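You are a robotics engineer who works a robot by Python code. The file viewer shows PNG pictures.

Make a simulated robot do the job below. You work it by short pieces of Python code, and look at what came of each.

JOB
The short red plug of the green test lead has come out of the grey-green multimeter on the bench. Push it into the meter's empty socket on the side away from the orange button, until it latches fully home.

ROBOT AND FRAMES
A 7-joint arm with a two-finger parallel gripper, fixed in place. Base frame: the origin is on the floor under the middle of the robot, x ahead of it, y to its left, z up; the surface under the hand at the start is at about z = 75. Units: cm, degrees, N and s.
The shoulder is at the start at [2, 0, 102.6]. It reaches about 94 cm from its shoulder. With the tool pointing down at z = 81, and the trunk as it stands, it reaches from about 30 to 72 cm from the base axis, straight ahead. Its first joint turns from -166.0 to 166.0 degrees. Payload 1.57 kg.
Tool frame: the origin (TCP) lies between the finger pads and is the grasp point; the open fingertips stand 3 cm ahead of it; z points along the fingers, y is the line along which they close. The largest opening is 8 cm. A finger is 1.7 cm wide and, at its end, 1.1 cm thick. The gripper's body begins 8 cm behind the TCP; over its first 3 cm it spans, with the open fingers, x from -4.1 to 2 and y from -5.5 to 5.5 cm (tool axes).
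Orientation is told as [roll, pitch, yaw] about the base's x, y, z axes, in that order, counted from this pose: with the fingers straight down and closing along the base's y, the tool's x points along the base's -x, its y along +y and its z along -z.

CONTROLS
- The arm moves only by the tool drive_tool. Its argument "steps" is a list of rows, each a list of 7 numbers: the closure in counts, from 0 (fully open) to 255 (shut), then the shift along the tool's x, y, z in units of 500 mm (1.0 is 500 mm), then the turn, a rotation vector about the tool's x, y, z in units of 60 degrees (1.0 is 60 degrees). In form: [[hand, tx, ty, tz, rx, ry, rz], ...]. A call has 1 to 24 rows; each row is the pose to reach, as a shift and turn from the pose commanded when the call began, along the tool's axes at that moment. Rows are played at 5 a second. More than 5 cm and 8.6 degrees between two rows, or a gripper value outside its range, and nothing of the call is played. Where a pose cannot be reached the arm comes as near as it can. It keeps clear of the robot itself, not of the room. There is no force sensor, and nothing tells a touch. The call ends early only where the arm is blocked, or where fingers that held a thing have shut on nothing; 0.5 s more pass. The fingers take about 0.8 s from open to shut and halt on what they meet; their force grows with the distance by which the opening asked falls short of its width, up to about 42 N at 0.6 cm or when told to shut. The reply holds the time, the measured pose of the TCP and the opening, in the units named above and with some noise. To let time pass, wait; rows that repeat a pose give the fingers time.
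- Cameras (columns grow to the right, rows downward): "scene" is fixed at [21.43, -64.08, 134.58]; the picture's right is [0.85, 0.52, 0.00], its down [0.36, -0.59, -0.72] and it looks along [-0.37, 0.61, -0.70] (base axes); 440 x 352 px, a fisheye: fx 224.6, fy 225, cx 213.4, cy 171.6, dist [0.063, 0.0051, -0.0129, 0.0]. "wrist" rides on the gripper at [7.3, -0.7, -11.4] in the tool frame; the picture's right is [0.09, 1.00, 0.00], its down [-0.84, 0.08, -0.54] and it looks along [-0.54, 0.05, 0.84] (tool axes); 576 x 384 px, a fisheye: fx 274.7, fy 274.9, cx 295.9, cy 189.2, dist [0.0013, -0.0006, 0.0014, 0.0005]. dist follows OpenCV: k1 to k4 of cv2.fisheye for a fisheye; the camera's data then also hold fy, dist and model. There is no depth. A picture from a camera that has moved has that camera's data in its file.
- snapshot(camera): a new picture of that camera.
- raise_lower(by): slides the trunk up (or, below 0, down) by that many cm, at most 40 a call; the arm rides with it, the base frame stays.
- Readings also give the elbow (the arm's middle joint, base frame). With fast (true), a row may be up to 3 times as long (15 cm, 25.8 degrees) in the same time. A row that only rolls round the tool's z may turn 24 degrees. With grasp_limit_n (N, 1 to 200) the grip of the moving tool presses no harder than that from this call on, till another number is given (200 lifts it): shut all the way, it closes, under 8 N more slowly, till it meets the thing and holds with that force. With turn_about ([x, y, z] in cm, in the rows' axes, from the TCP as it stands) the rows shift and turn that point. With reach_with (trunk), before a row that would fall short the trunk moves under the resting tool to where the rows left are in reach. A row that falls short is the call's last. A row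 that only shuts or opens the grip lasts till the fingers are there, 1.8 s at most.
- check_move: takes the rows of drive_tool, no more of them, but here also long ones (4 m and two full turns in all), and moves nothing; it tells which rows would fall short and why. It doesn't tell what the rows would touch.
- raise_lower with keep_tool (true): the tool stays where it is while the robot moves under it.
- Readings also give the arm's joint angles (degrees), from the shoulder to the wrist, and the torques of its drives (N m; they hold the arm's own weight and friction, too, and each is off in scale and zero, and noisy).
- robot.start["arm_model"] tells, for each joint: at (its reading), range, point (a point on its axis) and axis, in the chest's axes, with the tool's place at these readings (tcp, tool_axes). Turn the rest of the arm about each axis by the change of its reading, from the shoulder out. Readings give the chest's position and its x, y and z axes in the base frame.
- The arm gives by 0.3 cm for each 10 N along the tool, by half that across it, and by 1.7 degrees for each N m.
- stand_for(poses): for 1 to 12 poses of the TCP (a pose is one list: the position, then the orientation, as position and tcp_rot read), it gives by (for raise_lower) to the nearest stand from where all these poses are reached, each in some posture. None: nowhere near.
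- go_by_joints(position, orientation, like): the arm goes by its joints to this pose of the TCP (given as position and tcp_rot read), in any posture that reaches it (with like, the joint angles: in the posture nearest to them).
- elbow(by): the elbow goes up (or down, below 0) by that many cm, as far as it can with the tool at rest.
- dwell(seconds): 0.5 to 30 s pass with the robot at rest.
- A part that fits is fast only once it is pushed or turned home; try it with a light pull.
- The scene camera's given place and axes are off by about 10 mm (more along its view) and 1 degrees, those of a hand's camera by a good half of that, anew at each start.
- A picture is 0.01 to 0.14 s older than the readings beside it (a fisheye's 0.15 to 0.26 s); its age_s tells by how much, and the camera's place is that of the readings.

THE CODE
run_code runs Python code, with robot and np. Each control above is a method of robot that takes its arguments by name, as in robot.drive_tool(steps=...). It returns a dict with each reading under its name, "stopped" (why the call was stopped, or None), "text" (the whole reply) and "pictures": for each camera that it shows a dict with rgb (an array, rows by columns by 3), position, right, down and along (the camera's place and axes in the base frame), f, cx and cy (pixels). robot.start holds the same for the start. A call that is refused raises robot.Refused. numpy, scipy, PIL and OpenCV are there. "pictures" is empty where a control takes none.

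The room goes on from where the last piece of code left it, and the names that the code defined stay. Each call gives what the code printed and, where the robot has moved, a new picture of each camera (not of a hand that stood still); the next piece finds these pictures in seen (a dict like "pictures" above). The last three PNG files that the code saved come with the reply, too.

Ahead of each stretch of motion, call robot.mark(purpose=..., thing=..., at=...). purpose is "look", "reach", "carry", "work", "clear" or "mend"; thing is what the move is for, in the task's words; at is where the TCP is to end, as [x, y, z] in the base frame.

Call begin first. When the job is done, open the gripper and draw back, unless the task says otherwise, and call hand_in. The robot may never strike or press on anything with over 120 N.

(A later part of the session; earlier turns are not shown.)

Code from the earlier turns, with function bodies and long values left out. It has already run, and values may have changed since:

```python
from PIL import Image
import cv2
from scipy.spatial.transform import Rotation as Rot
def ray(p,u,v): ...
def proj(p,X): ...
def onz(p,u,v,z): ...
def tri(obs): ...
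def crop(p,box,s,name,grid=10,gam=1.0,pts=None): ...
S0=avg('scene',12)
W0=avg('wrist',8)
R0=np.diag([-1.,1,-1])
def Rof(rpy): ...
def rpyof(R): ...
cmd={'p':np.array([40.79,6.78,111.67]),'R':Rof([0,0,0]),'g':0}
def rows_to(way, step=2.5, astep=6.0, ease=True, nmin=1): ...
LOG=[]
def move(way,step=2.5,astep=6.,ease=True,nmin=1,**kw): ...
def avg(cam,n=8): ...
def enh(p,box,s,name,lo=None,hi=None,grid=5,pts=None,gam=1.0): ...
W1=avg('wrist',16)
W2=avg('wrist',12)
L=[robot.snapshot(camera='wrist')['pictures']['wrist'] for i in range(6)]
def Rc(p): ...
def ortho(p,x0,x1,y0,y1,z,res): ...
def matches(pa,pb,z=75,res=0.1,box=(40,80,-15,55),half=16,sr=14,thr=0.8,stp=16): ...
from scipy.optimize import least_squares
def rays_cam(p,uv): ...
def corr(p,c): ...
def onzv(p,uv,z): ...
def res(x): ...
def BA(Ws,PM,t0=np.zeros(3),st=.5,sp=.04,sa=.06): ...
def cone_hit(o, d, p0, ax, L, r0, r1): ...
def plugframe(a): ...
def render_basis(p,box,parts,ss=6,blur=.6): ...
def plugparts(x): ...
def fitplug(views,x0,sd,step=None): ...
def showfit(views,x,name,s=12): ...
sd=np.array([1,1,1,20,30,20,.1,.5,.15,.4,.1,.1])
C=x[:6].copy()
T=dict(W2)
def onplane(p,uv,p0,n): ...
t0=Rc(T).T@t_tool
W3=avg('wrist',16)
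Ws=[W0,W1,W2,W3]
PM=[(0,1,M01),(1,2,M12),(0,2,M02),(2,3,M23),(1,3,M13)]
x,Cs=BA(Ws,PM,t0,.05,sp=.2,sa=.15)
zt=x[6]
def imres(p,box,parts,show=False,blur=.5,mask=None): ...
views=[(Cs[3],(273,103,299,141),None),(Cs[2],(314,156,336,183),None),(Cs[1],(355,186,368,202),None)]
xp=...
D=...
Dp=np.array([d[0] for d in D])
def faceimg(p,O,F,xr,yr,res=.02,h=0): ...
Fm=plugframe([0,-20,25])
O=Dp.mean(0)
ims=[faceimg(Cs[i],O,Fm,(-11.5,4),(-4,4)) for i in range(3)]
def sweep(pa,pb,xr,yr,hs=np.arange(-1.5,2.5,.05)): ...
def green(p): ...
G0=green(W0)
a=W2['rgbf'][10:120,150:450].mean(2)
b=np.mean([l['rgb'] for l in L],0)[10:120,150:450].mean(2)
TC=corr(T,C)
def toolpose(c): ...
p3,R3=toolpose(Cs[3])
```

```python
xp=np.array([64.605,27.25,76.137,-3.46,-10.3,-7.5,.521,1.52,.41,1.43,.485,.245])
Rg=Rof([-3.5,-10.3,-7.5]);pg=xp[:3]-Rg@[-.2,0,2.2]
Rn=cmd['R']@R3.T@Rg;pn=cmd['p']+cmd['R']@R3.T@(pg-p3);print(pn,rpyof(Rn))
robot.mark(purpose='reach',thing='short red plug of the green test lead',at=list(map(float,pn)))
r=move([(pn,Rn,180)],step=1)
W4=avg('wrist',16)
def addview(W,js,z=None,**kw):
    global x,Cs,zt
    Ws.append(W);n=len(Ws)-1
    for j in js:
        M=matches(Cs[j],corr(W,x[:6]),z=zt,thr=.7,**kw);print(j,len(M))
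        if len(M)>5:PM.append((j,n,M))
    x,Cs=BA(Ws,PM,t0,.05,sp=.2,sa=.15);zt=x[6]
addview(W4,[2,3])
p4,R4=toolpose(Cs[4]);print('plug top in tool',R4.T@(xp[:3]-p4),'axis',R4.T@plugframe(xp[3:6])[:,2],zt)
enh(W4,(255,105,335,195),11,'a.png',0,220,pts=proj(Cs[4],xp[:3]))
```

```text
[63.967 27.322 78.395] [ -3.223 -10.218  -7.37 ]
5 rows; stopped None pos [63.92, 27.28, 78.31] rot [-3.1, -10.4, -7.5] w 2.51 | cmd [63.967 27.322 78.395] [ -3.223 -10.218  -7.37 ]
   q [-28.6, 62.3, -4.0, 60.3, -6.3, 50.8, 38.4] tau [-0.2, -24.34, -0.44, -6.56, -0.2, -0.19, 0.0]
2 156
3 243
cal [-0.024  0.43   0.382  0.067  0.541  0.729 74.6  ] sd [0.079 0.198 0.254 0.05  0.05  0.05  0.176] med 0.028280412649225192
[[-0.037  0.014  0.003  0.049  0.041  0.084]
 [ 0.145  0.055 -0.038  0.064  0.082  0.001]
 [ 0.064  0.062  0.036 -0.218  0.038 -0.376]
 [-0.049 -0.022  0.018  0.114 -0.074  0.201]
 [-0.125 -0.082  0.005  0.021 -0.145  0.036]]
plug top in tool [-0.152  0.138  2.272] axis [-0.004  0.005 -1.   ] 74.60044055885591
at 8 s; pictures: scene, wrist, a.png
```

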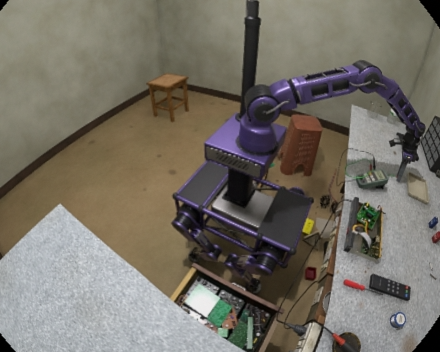

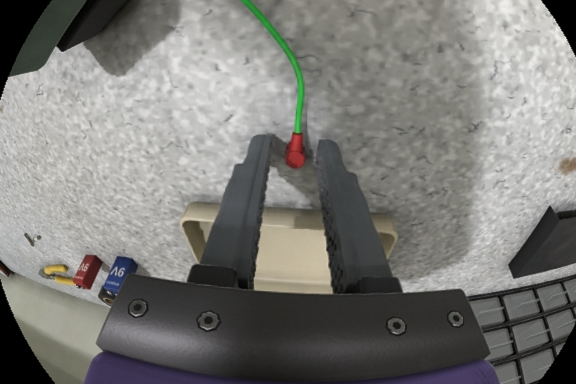

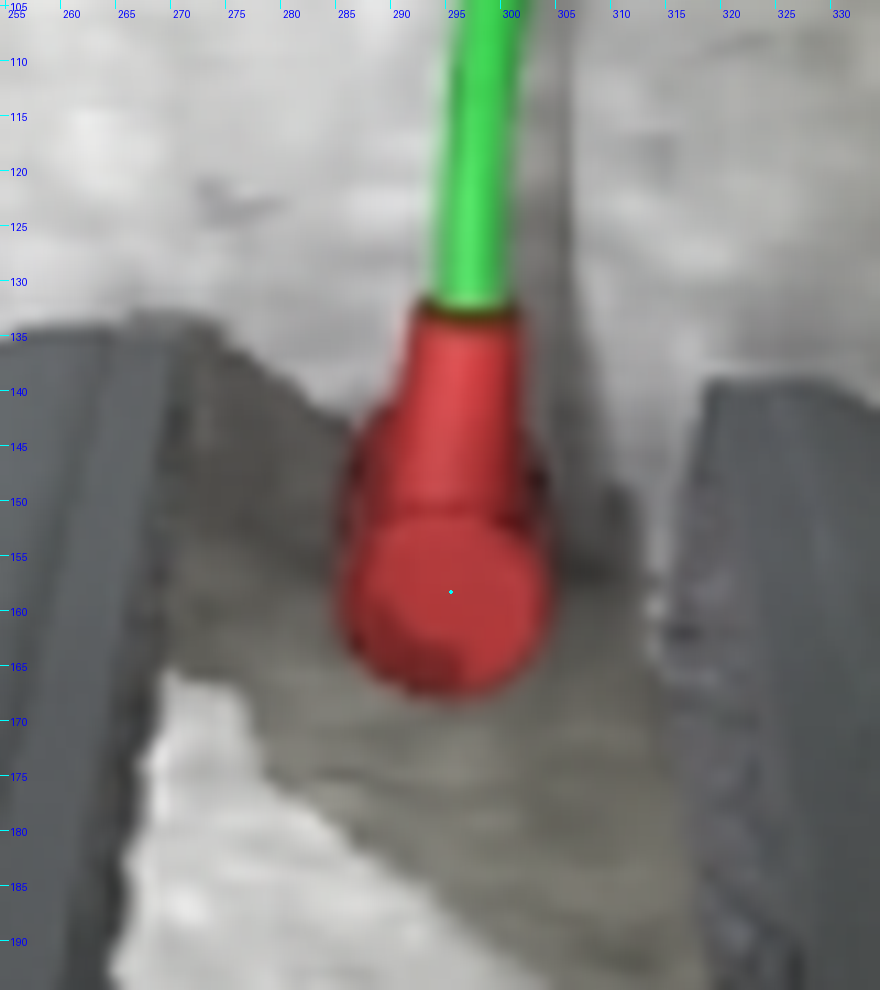

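```python
views=[(Cs[4],(280,128,309,172),None),(Cs[3],(273,103,299,141),None),(Cs[2],(314,156,336,183),None),(Cs[1],(355,186,368,202),None)]
x0=xp.copy();x0[2]+=.08
xq=fitplug(views,x0,sd);showfit(views,xq,'a.png',8)
F=plugframe(xq[3:6]);print('lowest',xq[2]-xq[7]*F[2,2]-xq[6]*np.hypot(F[0,2],F[1,2])-zt)
print('plug top in tool',R4.T@(xq[:3]-p4),'axis',R4.T@F[:,2],'tips over bench',(p4+3*R4[:,2])[2]-zt)
```

```text
[64.618 27.227 76.204 -3.628 -8.604 -7.588  0.523  1.445  0.442  1.427
  0.532  0.238] cost 2831.6741219075043 
 sd [0.005 0.002 0.007 0.132 0.377 0.085 0.001 0.018 0.004 0.004 0.004 0.002]
lowest 0.09236185623242932
plug top in tool [-0.18   0.113  2.21 ] axis [-0.033  0.008 -0.999] tips over bench 0.8016564212845054
at 8 s; pictures: a.png
```

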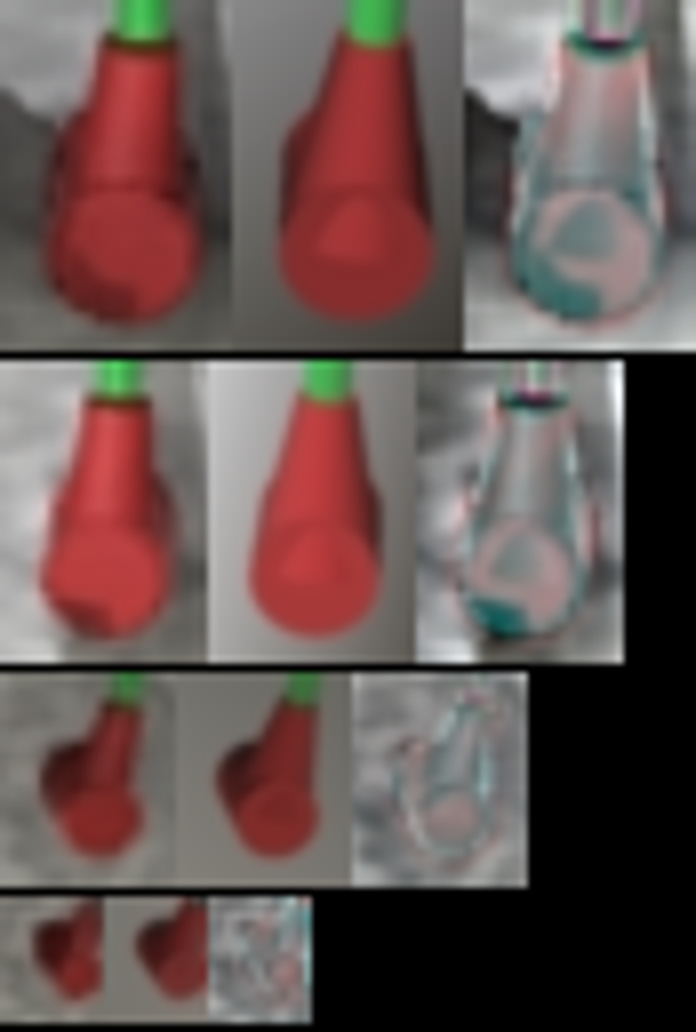

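```python
pn=cmd['p']+cmd['R']@[0,.1,0]
robot.mark(purpose='reach',thing='short red plug of the green test lead',at=list(map(float,pn)))
r=move([(pn,cmd['R'],255)],nmin=5,ease=False,grasp_limit_n=38)
W5=avg('wrist',16)
enh(W5,(255,105,335,195),11,'a.png',0,220)
```

```text
5 rows; stopped None pos [64.06, 27.45, 78.34] rot [-3.1, -10.4, -7.5] w 0.85 | cmd [63.98  27.421 78.39 ] [ -3.223 -10.218  -7.37 ]
   q [-28.6, 62.4, -4.0, 60.0, -6.3, 51.0, 38.4] tau [-0.06, -24.53, -0.28, -6.17, -0.13, -0.18, 0.03]
at 10 s; pictures: scene, wrist, a.png
```

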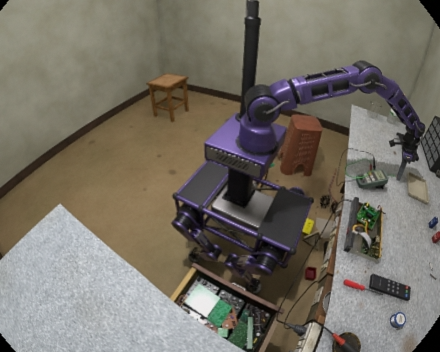

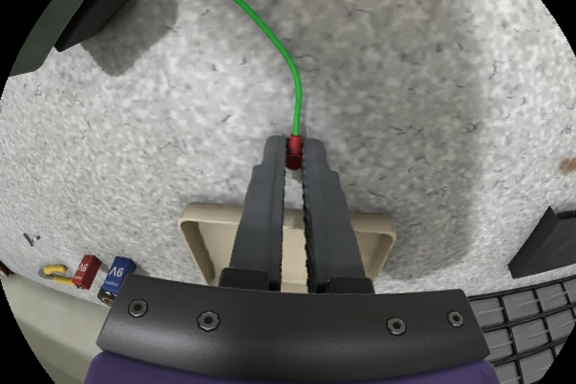

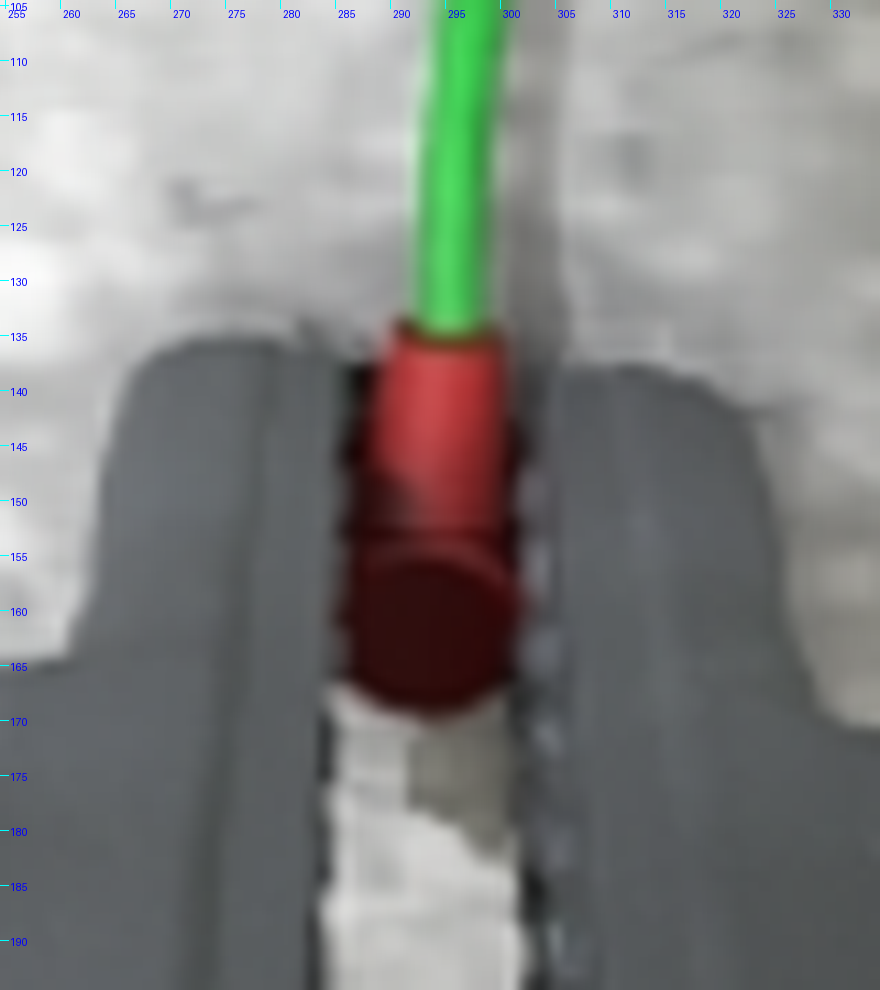

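```python
def Rins(psi): return Fm@Rot.from_euler('z',psi,degrees=True).as_matrix()@R0
sock=np.array([46.0,11.7,77.72]);nm=Fm[:,2]
way=[([63,26.8,83],Rof([-3,-10,-3]),255),([59,22,90],Rins(5),255),([52,13.5,93],Rins(45),255),(sock+13*nm+[1.5,-1,0],Rins(88),255),(sock+3.5*nm,Rins(88),255)]
print(robot.check_move(steps=rows_to(way,5,10,False))['text'])
robot.mark(purpose='carry',thing='short red plug of the green test lead',at=[52,13.5,93])
r=move(way[:3],step=2.5,astep=6.5)
W6=avg('wrist',12);S6=avg('scene',12)
crop(S6,(330,110,430,210),10,'a.png')
crop(W6,(130,0,450,240),3,'b.png',grid=20)
```

```text
every row is in reach
17 rows; stopped None pos [51.95, 13.49, 93.02] rot [-14.4, -13.9, 71.9] w 0.84 | cmd [52.  13.5 93. ] [-14.433 -13.995  71.781]
   q [8.8, 22.4, 26.5, 112.0, -12.9, 28.6, -45.6] tau [-0.43, -13.6, 1.5, -5.87, -0.11, -0.33, 0.1]
at 14 s; pictures: scene, wrist, a.png, b.png
```

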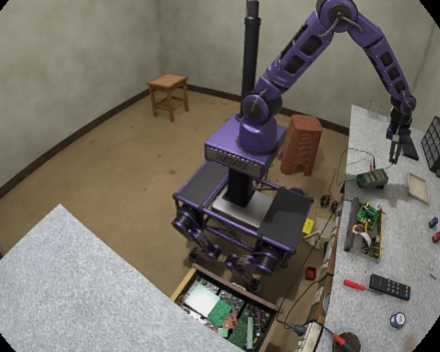

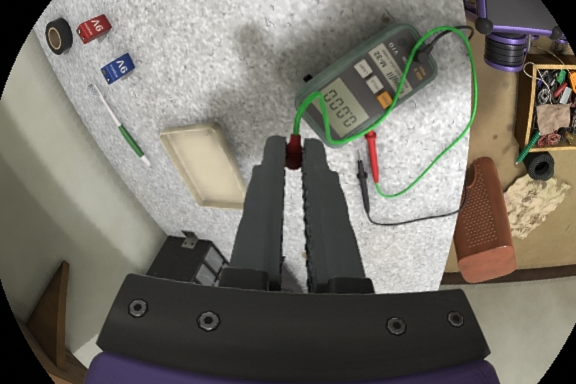

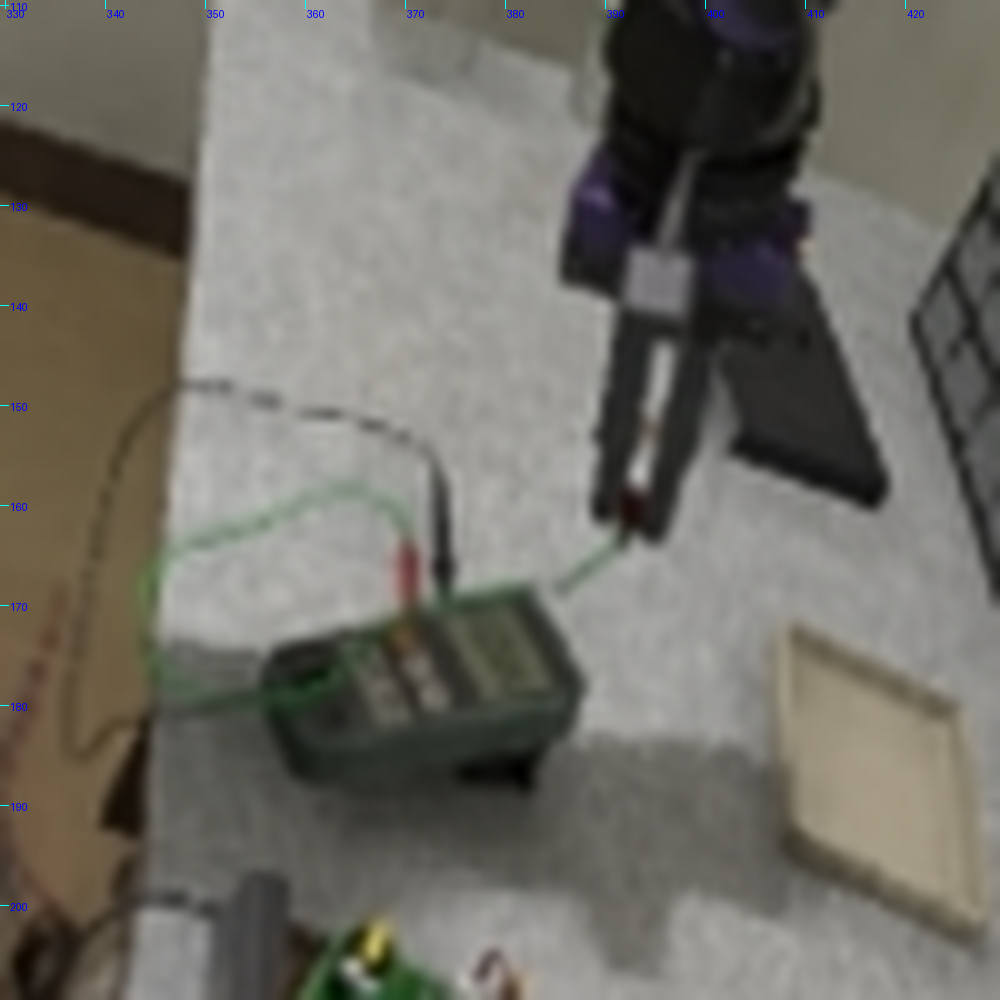

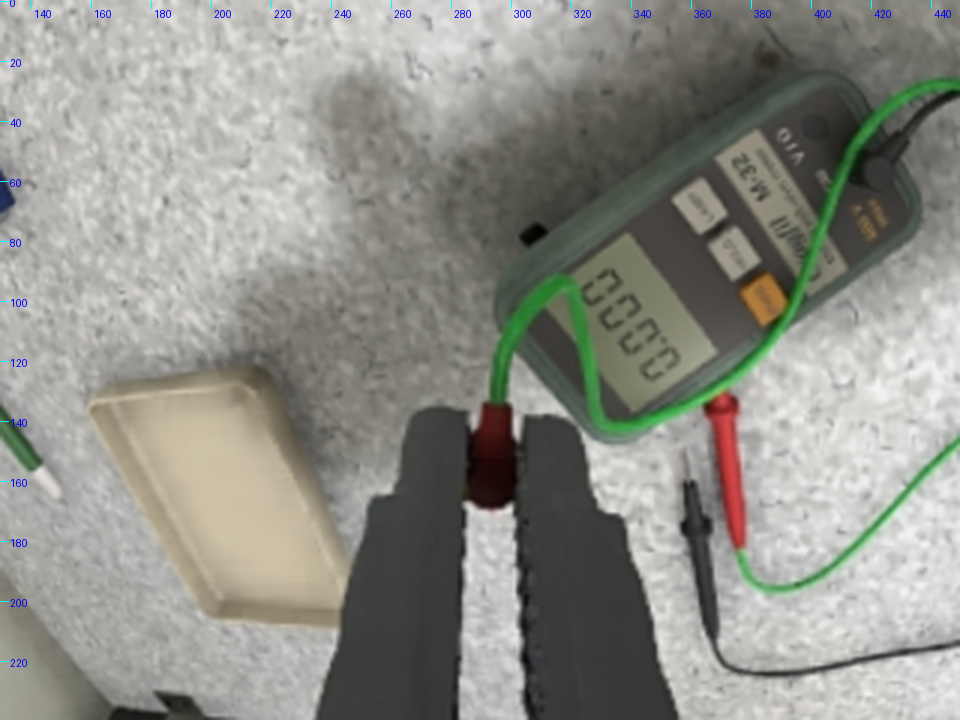

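```python
W6=avg('wrist',24)
def matches(pa,pb,z=75,res=0.1,box=(36,80,-15,55),half=16,sr=20,thr=0.8,stp=16):
    A,X,uvA=ortho(pa,*box,z,res);B,_,uvB=ortho(pb,*box,z,res)
    def hp(a):
        g=a.mean(2);return cv2.GaussianBlur(g,(0,0),1.2)-cv2.GaussianBlur(g,(0,0),5)
    def ok(a,uv):
        g=cv2.GaussianBlur(a,(0,0),1.5)
        m=(g.mean(2)>90)&(g.max(2)-g.min(2)<22)&(uv[...,0]>4)&(uv[...,0]<571)&(uv[...,1]>4)&(uv[...,1]<280)
        return cv2.erode(m.astype(np.uint8),np.ones((2*half+13,)*2))>0
    m=ok(A,uvA)&ok(B,uvB);A=hp(A);B=hp(B);out=[];sh=[]
    for i in range(half+sr,A.shape[0]-half-sr-1,stp):
        for j in range(half+sr,A.shape[1]-half-sr-1,stp):
            if not m[i,j]:continue
            c=cv2.matchTemplate(B[i-half-sr:i+half+sr+1,j-half-sr:j+half+sr+1],A[i-half:i+half+1,j-half:j+half+1],cv2.TM_CCOEFF_NORMED)
            a,b=np.unravel_index(c.argmax(),c.shape)
            if c[a,b]<thr or min(a,b)==0 or max(a,b)==2*sr:continue
            da=.5*(c[a-1,b]-c[a+1,b])/(c[a-1,b]-2*c[a,b]+c[a+1,b]);db=.5*(c[a,b-1]-c[a,b+1])/(c[a,b-1]-2*c[a,b]+c[a,b+1])
            sh.append([(a+da-sr)*res,(b+db-sr)*res,0]);out.append(np.r_[uvA[i,j],proj(pb,X[i,j]+sh[-1])])
    if not out: return np.zeros((0,4))
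    sh=np.array(sh);k=np.linalg.norm(sh-np.median(sh,0),axis=1)<.6;print('shift',np.median(sh,0))
    return np.array(out)[k]
addview(W6,[0,1,2])
print('free offset:');xf,_=BA(Ws,PM,np.zeros(3),.6,sp=.1,sa=.1);print(Rc(T)@xf[3:6])
ims=[faceimg(Cs[i],O,Fm,(-11.5,4),(-4,4)) for i in (1,5)]
for im in ims: im[25::50,::5]=[255,0,0];im[::5,::50]=[255,0,0]
Image.fromarray(np.clip(np.concatenate(ims,1)*1.3,0,255).astype(np.uint8)).save('a.png')
enh(W6,(385,22,445,72),17,'b.png',15,110)
enh(S6,(378,150,408,178),30,'c.png',0,200,grid=2,gam=.7)
```

```text
shift [-0.124  0.129  0.   ]
0 119
shift [-0.127  0.121  0.   ]
1 129
shift [-0.132  0.106  0.   ]
2 58
cal [-0.043  0.355  0.518  0.064  0.528  0.723 74.655] sd [0.072 0.174 0.216 0.049 0.049 0.049 0.166] med 0.030628427339965174
[[-0.035  0.023  0.015  0.112 -0.011  0.051]
 [ 0.142  0.067 -0.024  0.097  0.05  -0.037]
 [ 0.072  0.059  0.051 -0.205  0.034 -0.418]
 [-0.018 -0.057  0.012  0.105 -0.047  0.163]
 [-0.098 -0.115  0.001  0.014 -0.12  -0.007]
 [-0.064  0.046 -0.022 -0.137 -0.162  0.101]]
free offset:
cal [-0.072  0.459  0.376  0.042  0.268  0.539 74.553] sd [0.054 0.129 0.165 0.144 0.208 0.312 0.382] med 0.03135607546747699
[[-0.033 -0.006  0.001  0.016  0.018  0.03 ]
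 [ 0.137  0.048 -0.038  0.04   0.062 -0.015]
 [ 0.078  0.044  0.033 -0.212  0.047 -0.362]
 [-0.02  -0.034  0.021  0.089 -0.021  0.194]
 [-0.093 -0.095  0.006  0.    -0.099  0.041]
 [-0.07   0.055 -0.012  0.067  0.001  0.127]]
[-0.512  0.089  0.307]
at 14 s; pictures: a.png, b.png, c.png
```

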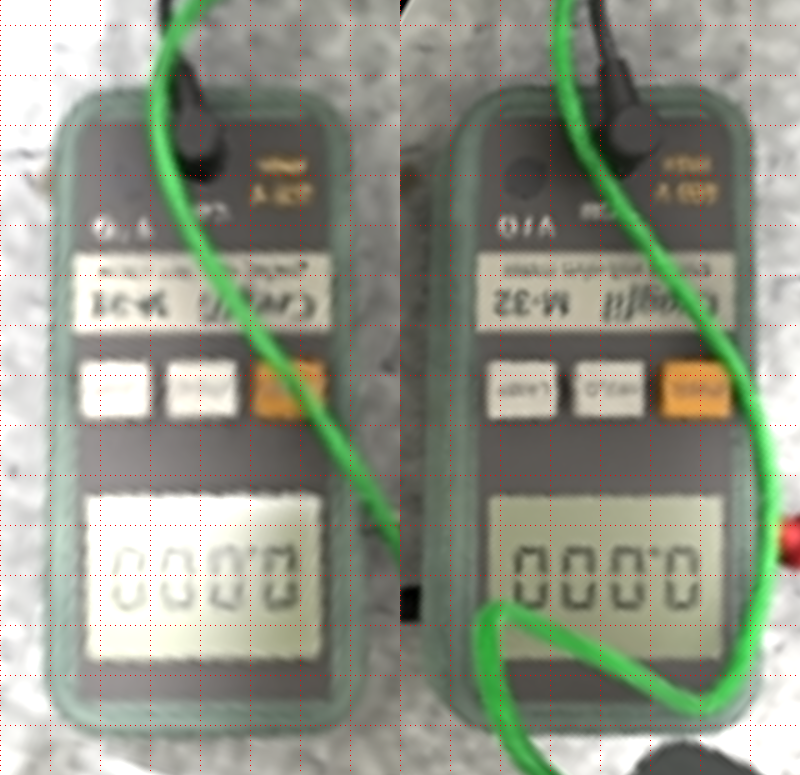

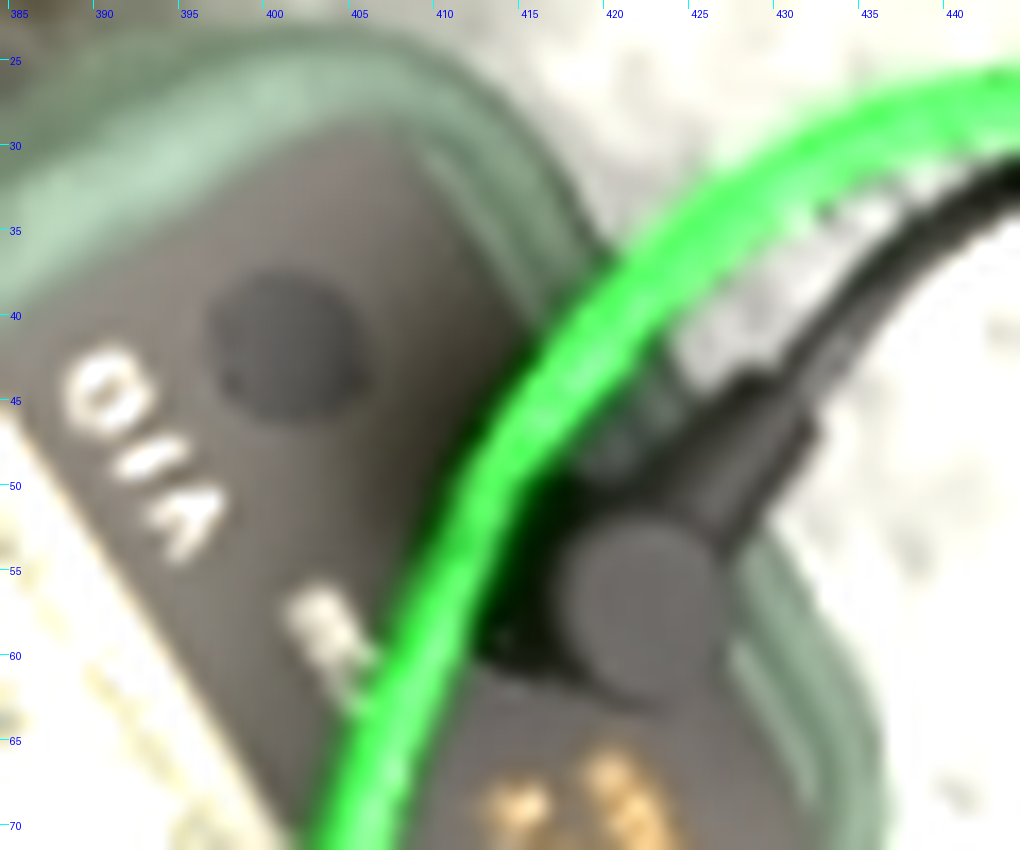

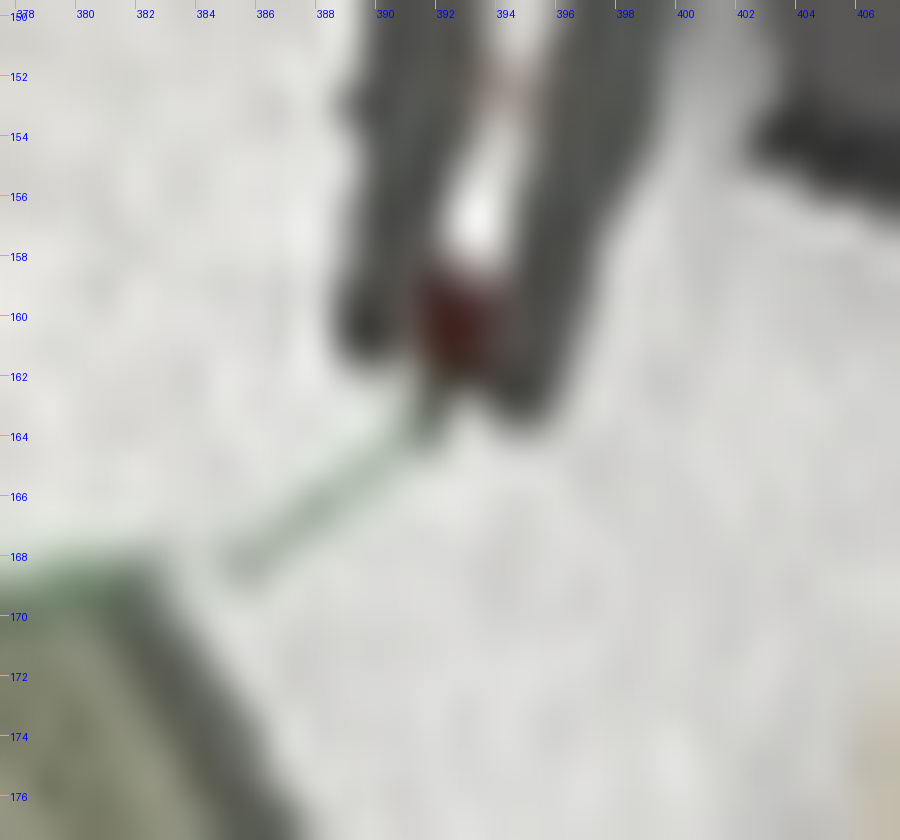

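```python
s_=tri([(Cs[0],318.8,103.3),(Cs[1],268,58.3),(Cs[5],401.3,42.1)]);print(s_,(s_[0]-O)@Fm)
b=tri([(Cs[0],327.5,96.9),(Cs[1],276.6,46.7),(Cs[5],422.6,57.2)]);print('black top',b,(b[0]-O)@Fm)
sock=s_[0];Ri=Rins(88);tipT=np.array([-.27,0,3.7])
pn=sock+5*nm-Ri@tipT
robot.mark(purpose='carry',thing='short red plug of the green test lead',at=list(map(float,pn)))
r=move([([46.5,10.8,90.3],Rins(76),255),(pn,Ri,255)],step=2,astep=6)
W7=avg('wrist',16);S7=avg('scene',12)
crop(S7,(330,120,410,200),12,'a.png')
crop(W7,(170,10,410,210),5,'b.png',grid=20,gam=.8)
```

```text
(array([45.914, 11.762, 77.753]), [array([ 0.3, -0.3]), array([-0.5,  0.4]), array([-0.1,  0.1])]) [-7.888 -1.528  0.087]
black top (array([44.349, 12.792, 79.288]), [array([-0.1, -0.1]), array([0. , 0.1]), array([0.1, 0.1])]) [-8.285  0.067  1.866]
10 rows; stopped None pos [43.22, 10.2, 85.89] rot [-20.1, -0.7, 112.8] w 0.84 | cmd [43.323 10.256 85.925] [-19.989  -0.684 113.121]
   q [15.3, 20.4, 29.7, 132.5, -28.1, 11.2, -74.9] tau [0.55, -11.94, 1.83, -4.05, 0.04, -0.27, -0.01]
at 16 s; pictures: scene, wrist, a.png, b.png
```

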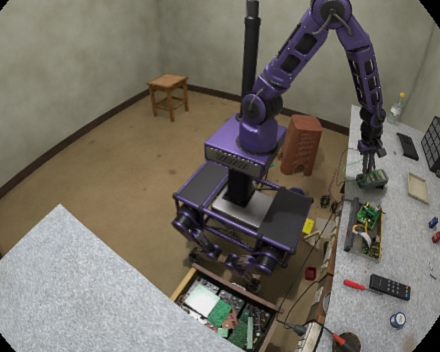

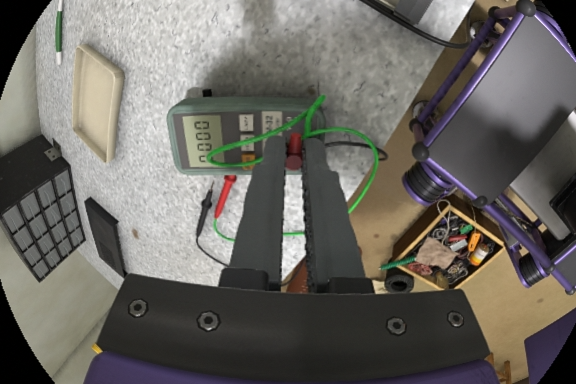

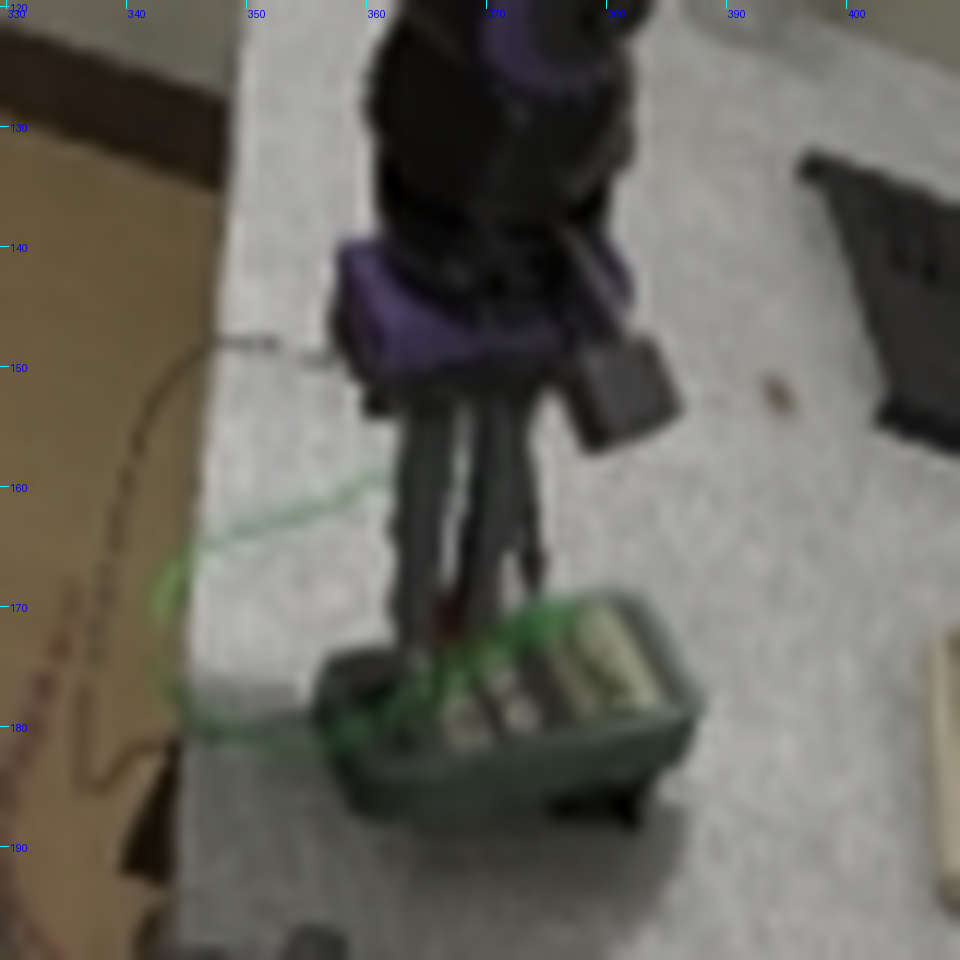

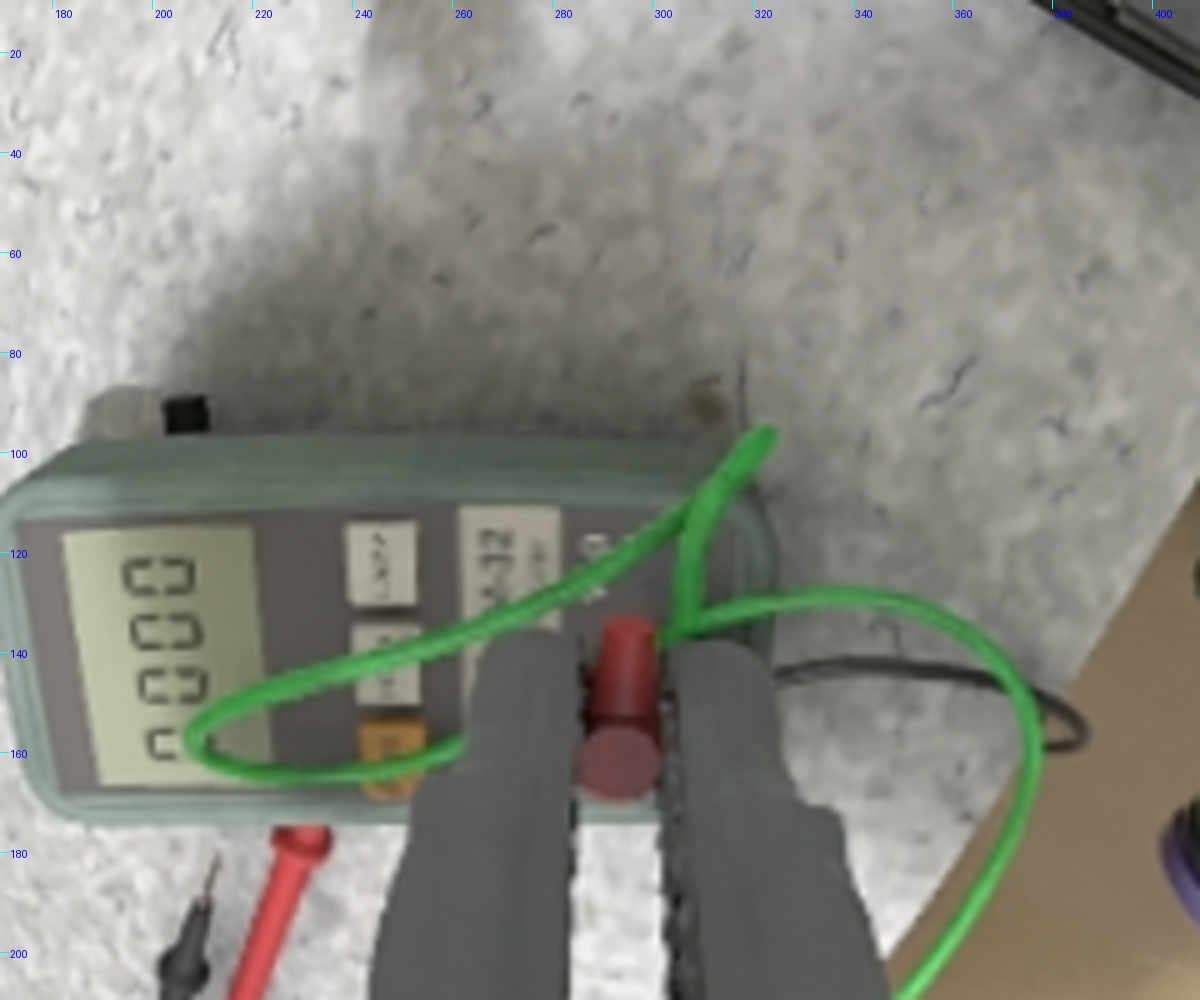

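```python
r=robot.dwell(seconds=0.5);print(r['text'])
W7b=avg('wrist',16);S7=avg('scene',12)
print(W7b['position']-W7['position'],cv2.phaseCorrelate(W7['rgbf'][0:90,150:350].mean(2),W7b['rgbf'][0:90,150:350].mean(2)))
crop(S7,(330,140,410,200),12,'a.png')
crop(W7b,(170,50,410,210),5,'b.png',grid=20,gam=.8)
```

```text
time_s: 16.5
position: [43.24, 10.21, 85.93]
tcp_rot: [-20.1, -0.7, 112.8]
gripper_width: 0.84
joint angles: [15.4, 20.4, 29.9, 132.4, -28.0, 11.4, -75.0]
joint torques: [0.36, -11.31, 1.71, -4.67, -0.02, -0.37, 0.01]
elbow: [17.31, -2.41, 135.5]
trunk travel left (down, up): [-4.1, 7.4]
chest position: [-0.02, 0.0, 102.6]
chest axes: [[1.0, 0.0, 0.0], [0.0, 1.0, 0.0], [0.0, 0.0, 1.0]]
[0.03 0.01 0.04] ((-5.642351469955571, -1.8472668905169698), 0.8107922730991164)
at 17 s; pictures: scene, wrist, a.png, b.png
```

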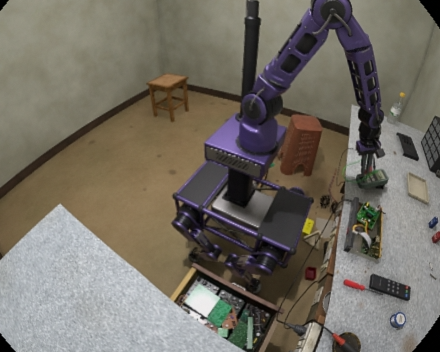

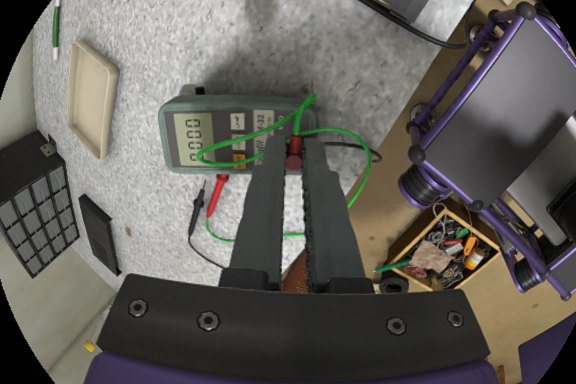

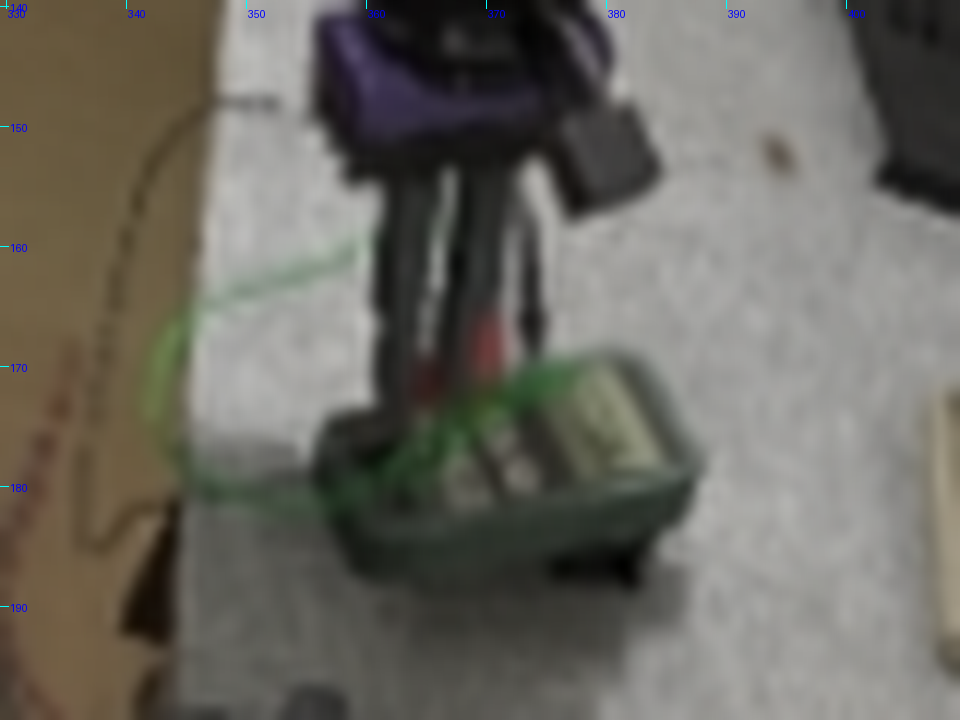

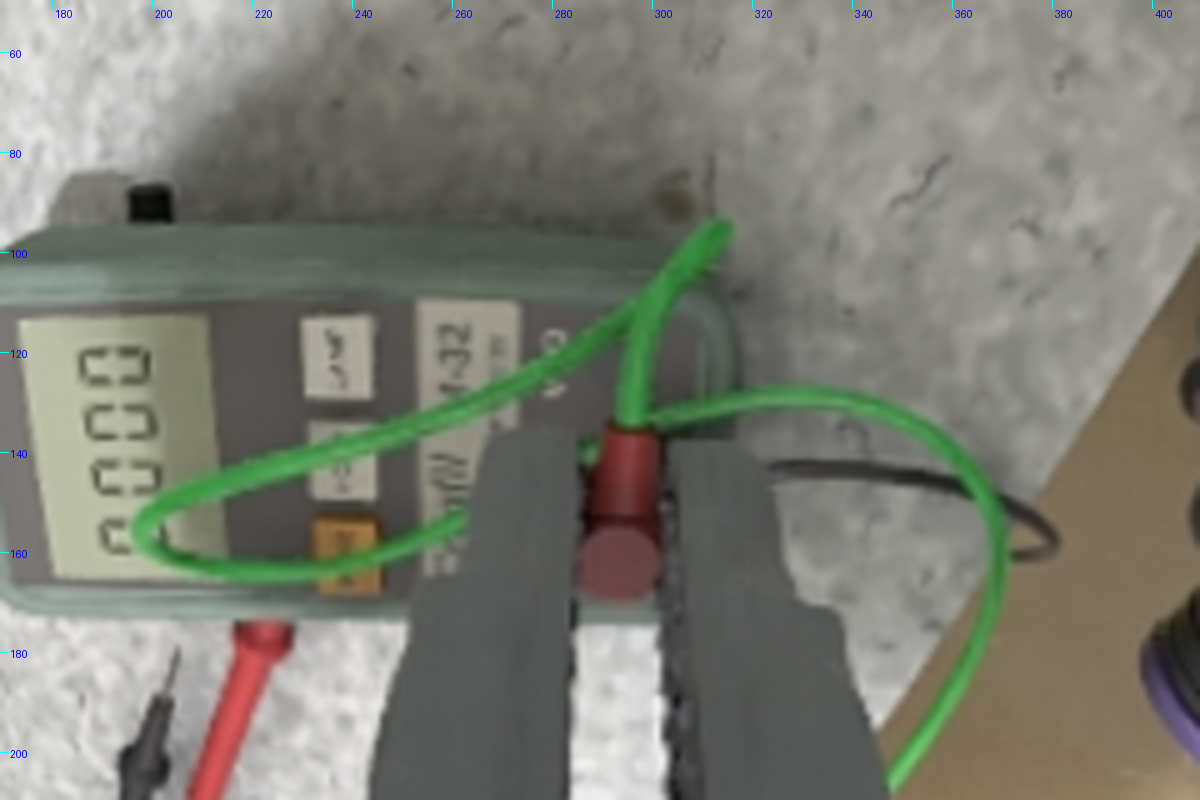

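```python
def BA(Ws,PM,t0=np.zeros(3),st=.5,sp=.04,sa=.06):
    n=len(Ws)
    sig=np.array([np.r_[[.08]*3,[.06]*3] if W.get('still') else np.r_[[.5]*3,[.4]*3] for W in Ws])
    def cams(x): return [corr(corr(W,x[7+6*i:13+6*i]),x[:6]) for i,W in enumerate(Ws)]
    def res(x):
        cs=cams(x);o=[]
        for i,j,M in PM:
            e=(proj(cs[i],onzv(cs[j],M[:,2:],x[6]))-M[:,:2]).ravel()/.2
            o.append(np.sign(e)*np.sqrt(2*(np.sqrt(1+e*e)-1)))
        o.append(x[:3]/.6);o.append((x[3:6]-t0)/st);o.append((x[7:].reshape(-1,6)/sig).ravel())
        return np.concatenate(o)
    x0=np.zeros(7+6*n);x0[6]=74.5
    s=least_squares(res,x0);sd=np.sqrt(np.diag(np.linalg.inv(s.jac.T@s.jac)))
    print('cal',s.x[:7],'sd',sd[:7],'med',np.median(abs(s.fun))*.2);print('last',s.x[-6:])
    return s.x,cams(s.x)
for W in (W0,W5,W7b): W['still']=True
addview(W5,[2,3,4]);addview(W7b,[0,1,2,5]);print(x[7:].reshape(-1,6))
i5,i7=6,7
TC=corr(T,np.r_[x[:3],0,0,0]);TC['position']=T['position']+Rc(T)@x[3:6];print(TC['position'])
views=[(Cs[4],(280,128,309,172),None),(Cs[3],(273,103,299,141),None),(Cs[2],(314,156,336,183),None),(Cs[1],(355,186,368,202),None)]
x0=xq.copy();x0[:3]=tri([(Cs[1],364.4,195.8),(Cs[2],326.2,174.2),(Cs[3],285.5,130)])[0]
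xq=fitplug(views,x0,sd)
for i in (4,i5):
    p_,R_=toolpose(Cs[i]);print('plug top in tool',R_.T@(xq[:3]-p_),R_.T@plugframe(xq[3:6])[:,2],proj(Cs[i],xq[:3]))
s_=tri([(Cs[0],318.8,103.3),(Cs[1],268,58.3),(Cs[5],401.3,42.1)]);sock=s_[0];print(s_)
p7,R7=toolpose(Cs[i7]);print(p7,rpyof(R7),'socket in tool',R7.T@(sock-p7),proj(Cs[i7],sock))
S7=avg('scene',40)
g=S7['rgbf'];g=g[...,1]-.5*(g[...,0]+g[...,2])
crop(np.clip(np.dstack([g]*3)*7,0,255),(350,160,390,192),26,'a.png',grid=2)
enh(S7,(350,160,390,192),26,'b.png',0,150,grid=2)
enh(W7b,(245,85,335,175),11,'c.png',20,170,pts=proj(Cs[i7],sock))
```

```text
shift [ 0.1   -0.098  0.   ]
2 157
shift [ 0.103 -0.077  0.   ]
3 231
shift [ 0.103 -0.079  0.   ]
4 232
cal [-0.088  0.401  0.367  0.062  0.539  0.725 74.795] sd [0.061 0.107 0.136 0.049 0.05  0.05  0.087] med 0.02858197204978439
last [-0.007 -0.1   -0.006 -0.018 -0.06   0.011]
shift [-0.233 -0.249  0.   ]
0 115
shift [-0.239 -0.234  0.   ]
1 122
shift [-0.238 -0.267  0.   ]
2 117
shift [-0.285 -0.107  0.   ]
5 32
cal [-0.08   0.331  0.489  0.024  0.493  0.71  74.738] sd [0.051 0.088 0.117 0.035 0.039 0.047 0.078] med 0.03042731480231206
last [-0.053  0.033 -0.03  -0.057 -0.003 -0.027]
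[[ 0.026  0.11   0.037  0.036  0.01  -0.022]
 [ 0.229  0.131 -0.006  0.05   0.082 -0.129]
 [ 0.152  0.113  0.075 -0.241  0.049 -0.519]
 [ 0.046 -0.014  0.034  0.055 -0.017  0.062]
 [-0.039 -0.074  0.023 -0.031 -0.095 -0.111]
 [-0.062  0.108  0.007 -0.074 -0.145 -0.005]
 [ 0.018 -0.144 -0.001 -0.032 -0.077  0.033]
 [-0.053  0.033 -0.03  -0.057 -0.003 -0.027]]
[  6.496  -0.632 -11.121]
[64.479 27.129 76.354 -3.701 -8.932 -7.626  0.522  1.459  0.439  1.424
  0.539  0.235] cost 2834.3064953021226 
 sd [0.006 0.002 0.007 0.135 0.38  0.087 0.001 0.019 0.004 0.004 0.003 0.002]
plug top in tool [-0.173  0.03   2.198] [-0.025  0.01  -1.   ] [295.041 159.308]
plug top in tool [-0.169 -0.103  2.131] [-0.025  0.01  -1.   ] [292.596 159.628]
(array([45.834, 11.686, 77.837]), [array([ 0.3, -0.3]), array([-0.5,  0.4]), array([-0.1,  0.1])])
[43.192 10.061 86.071] [-19.937  -0.66  112.936] socket in tool [-0.372 -0.073  8.791] [292.939 122.749]
at 17 s; pictures: a.png, b.png, c.png
```

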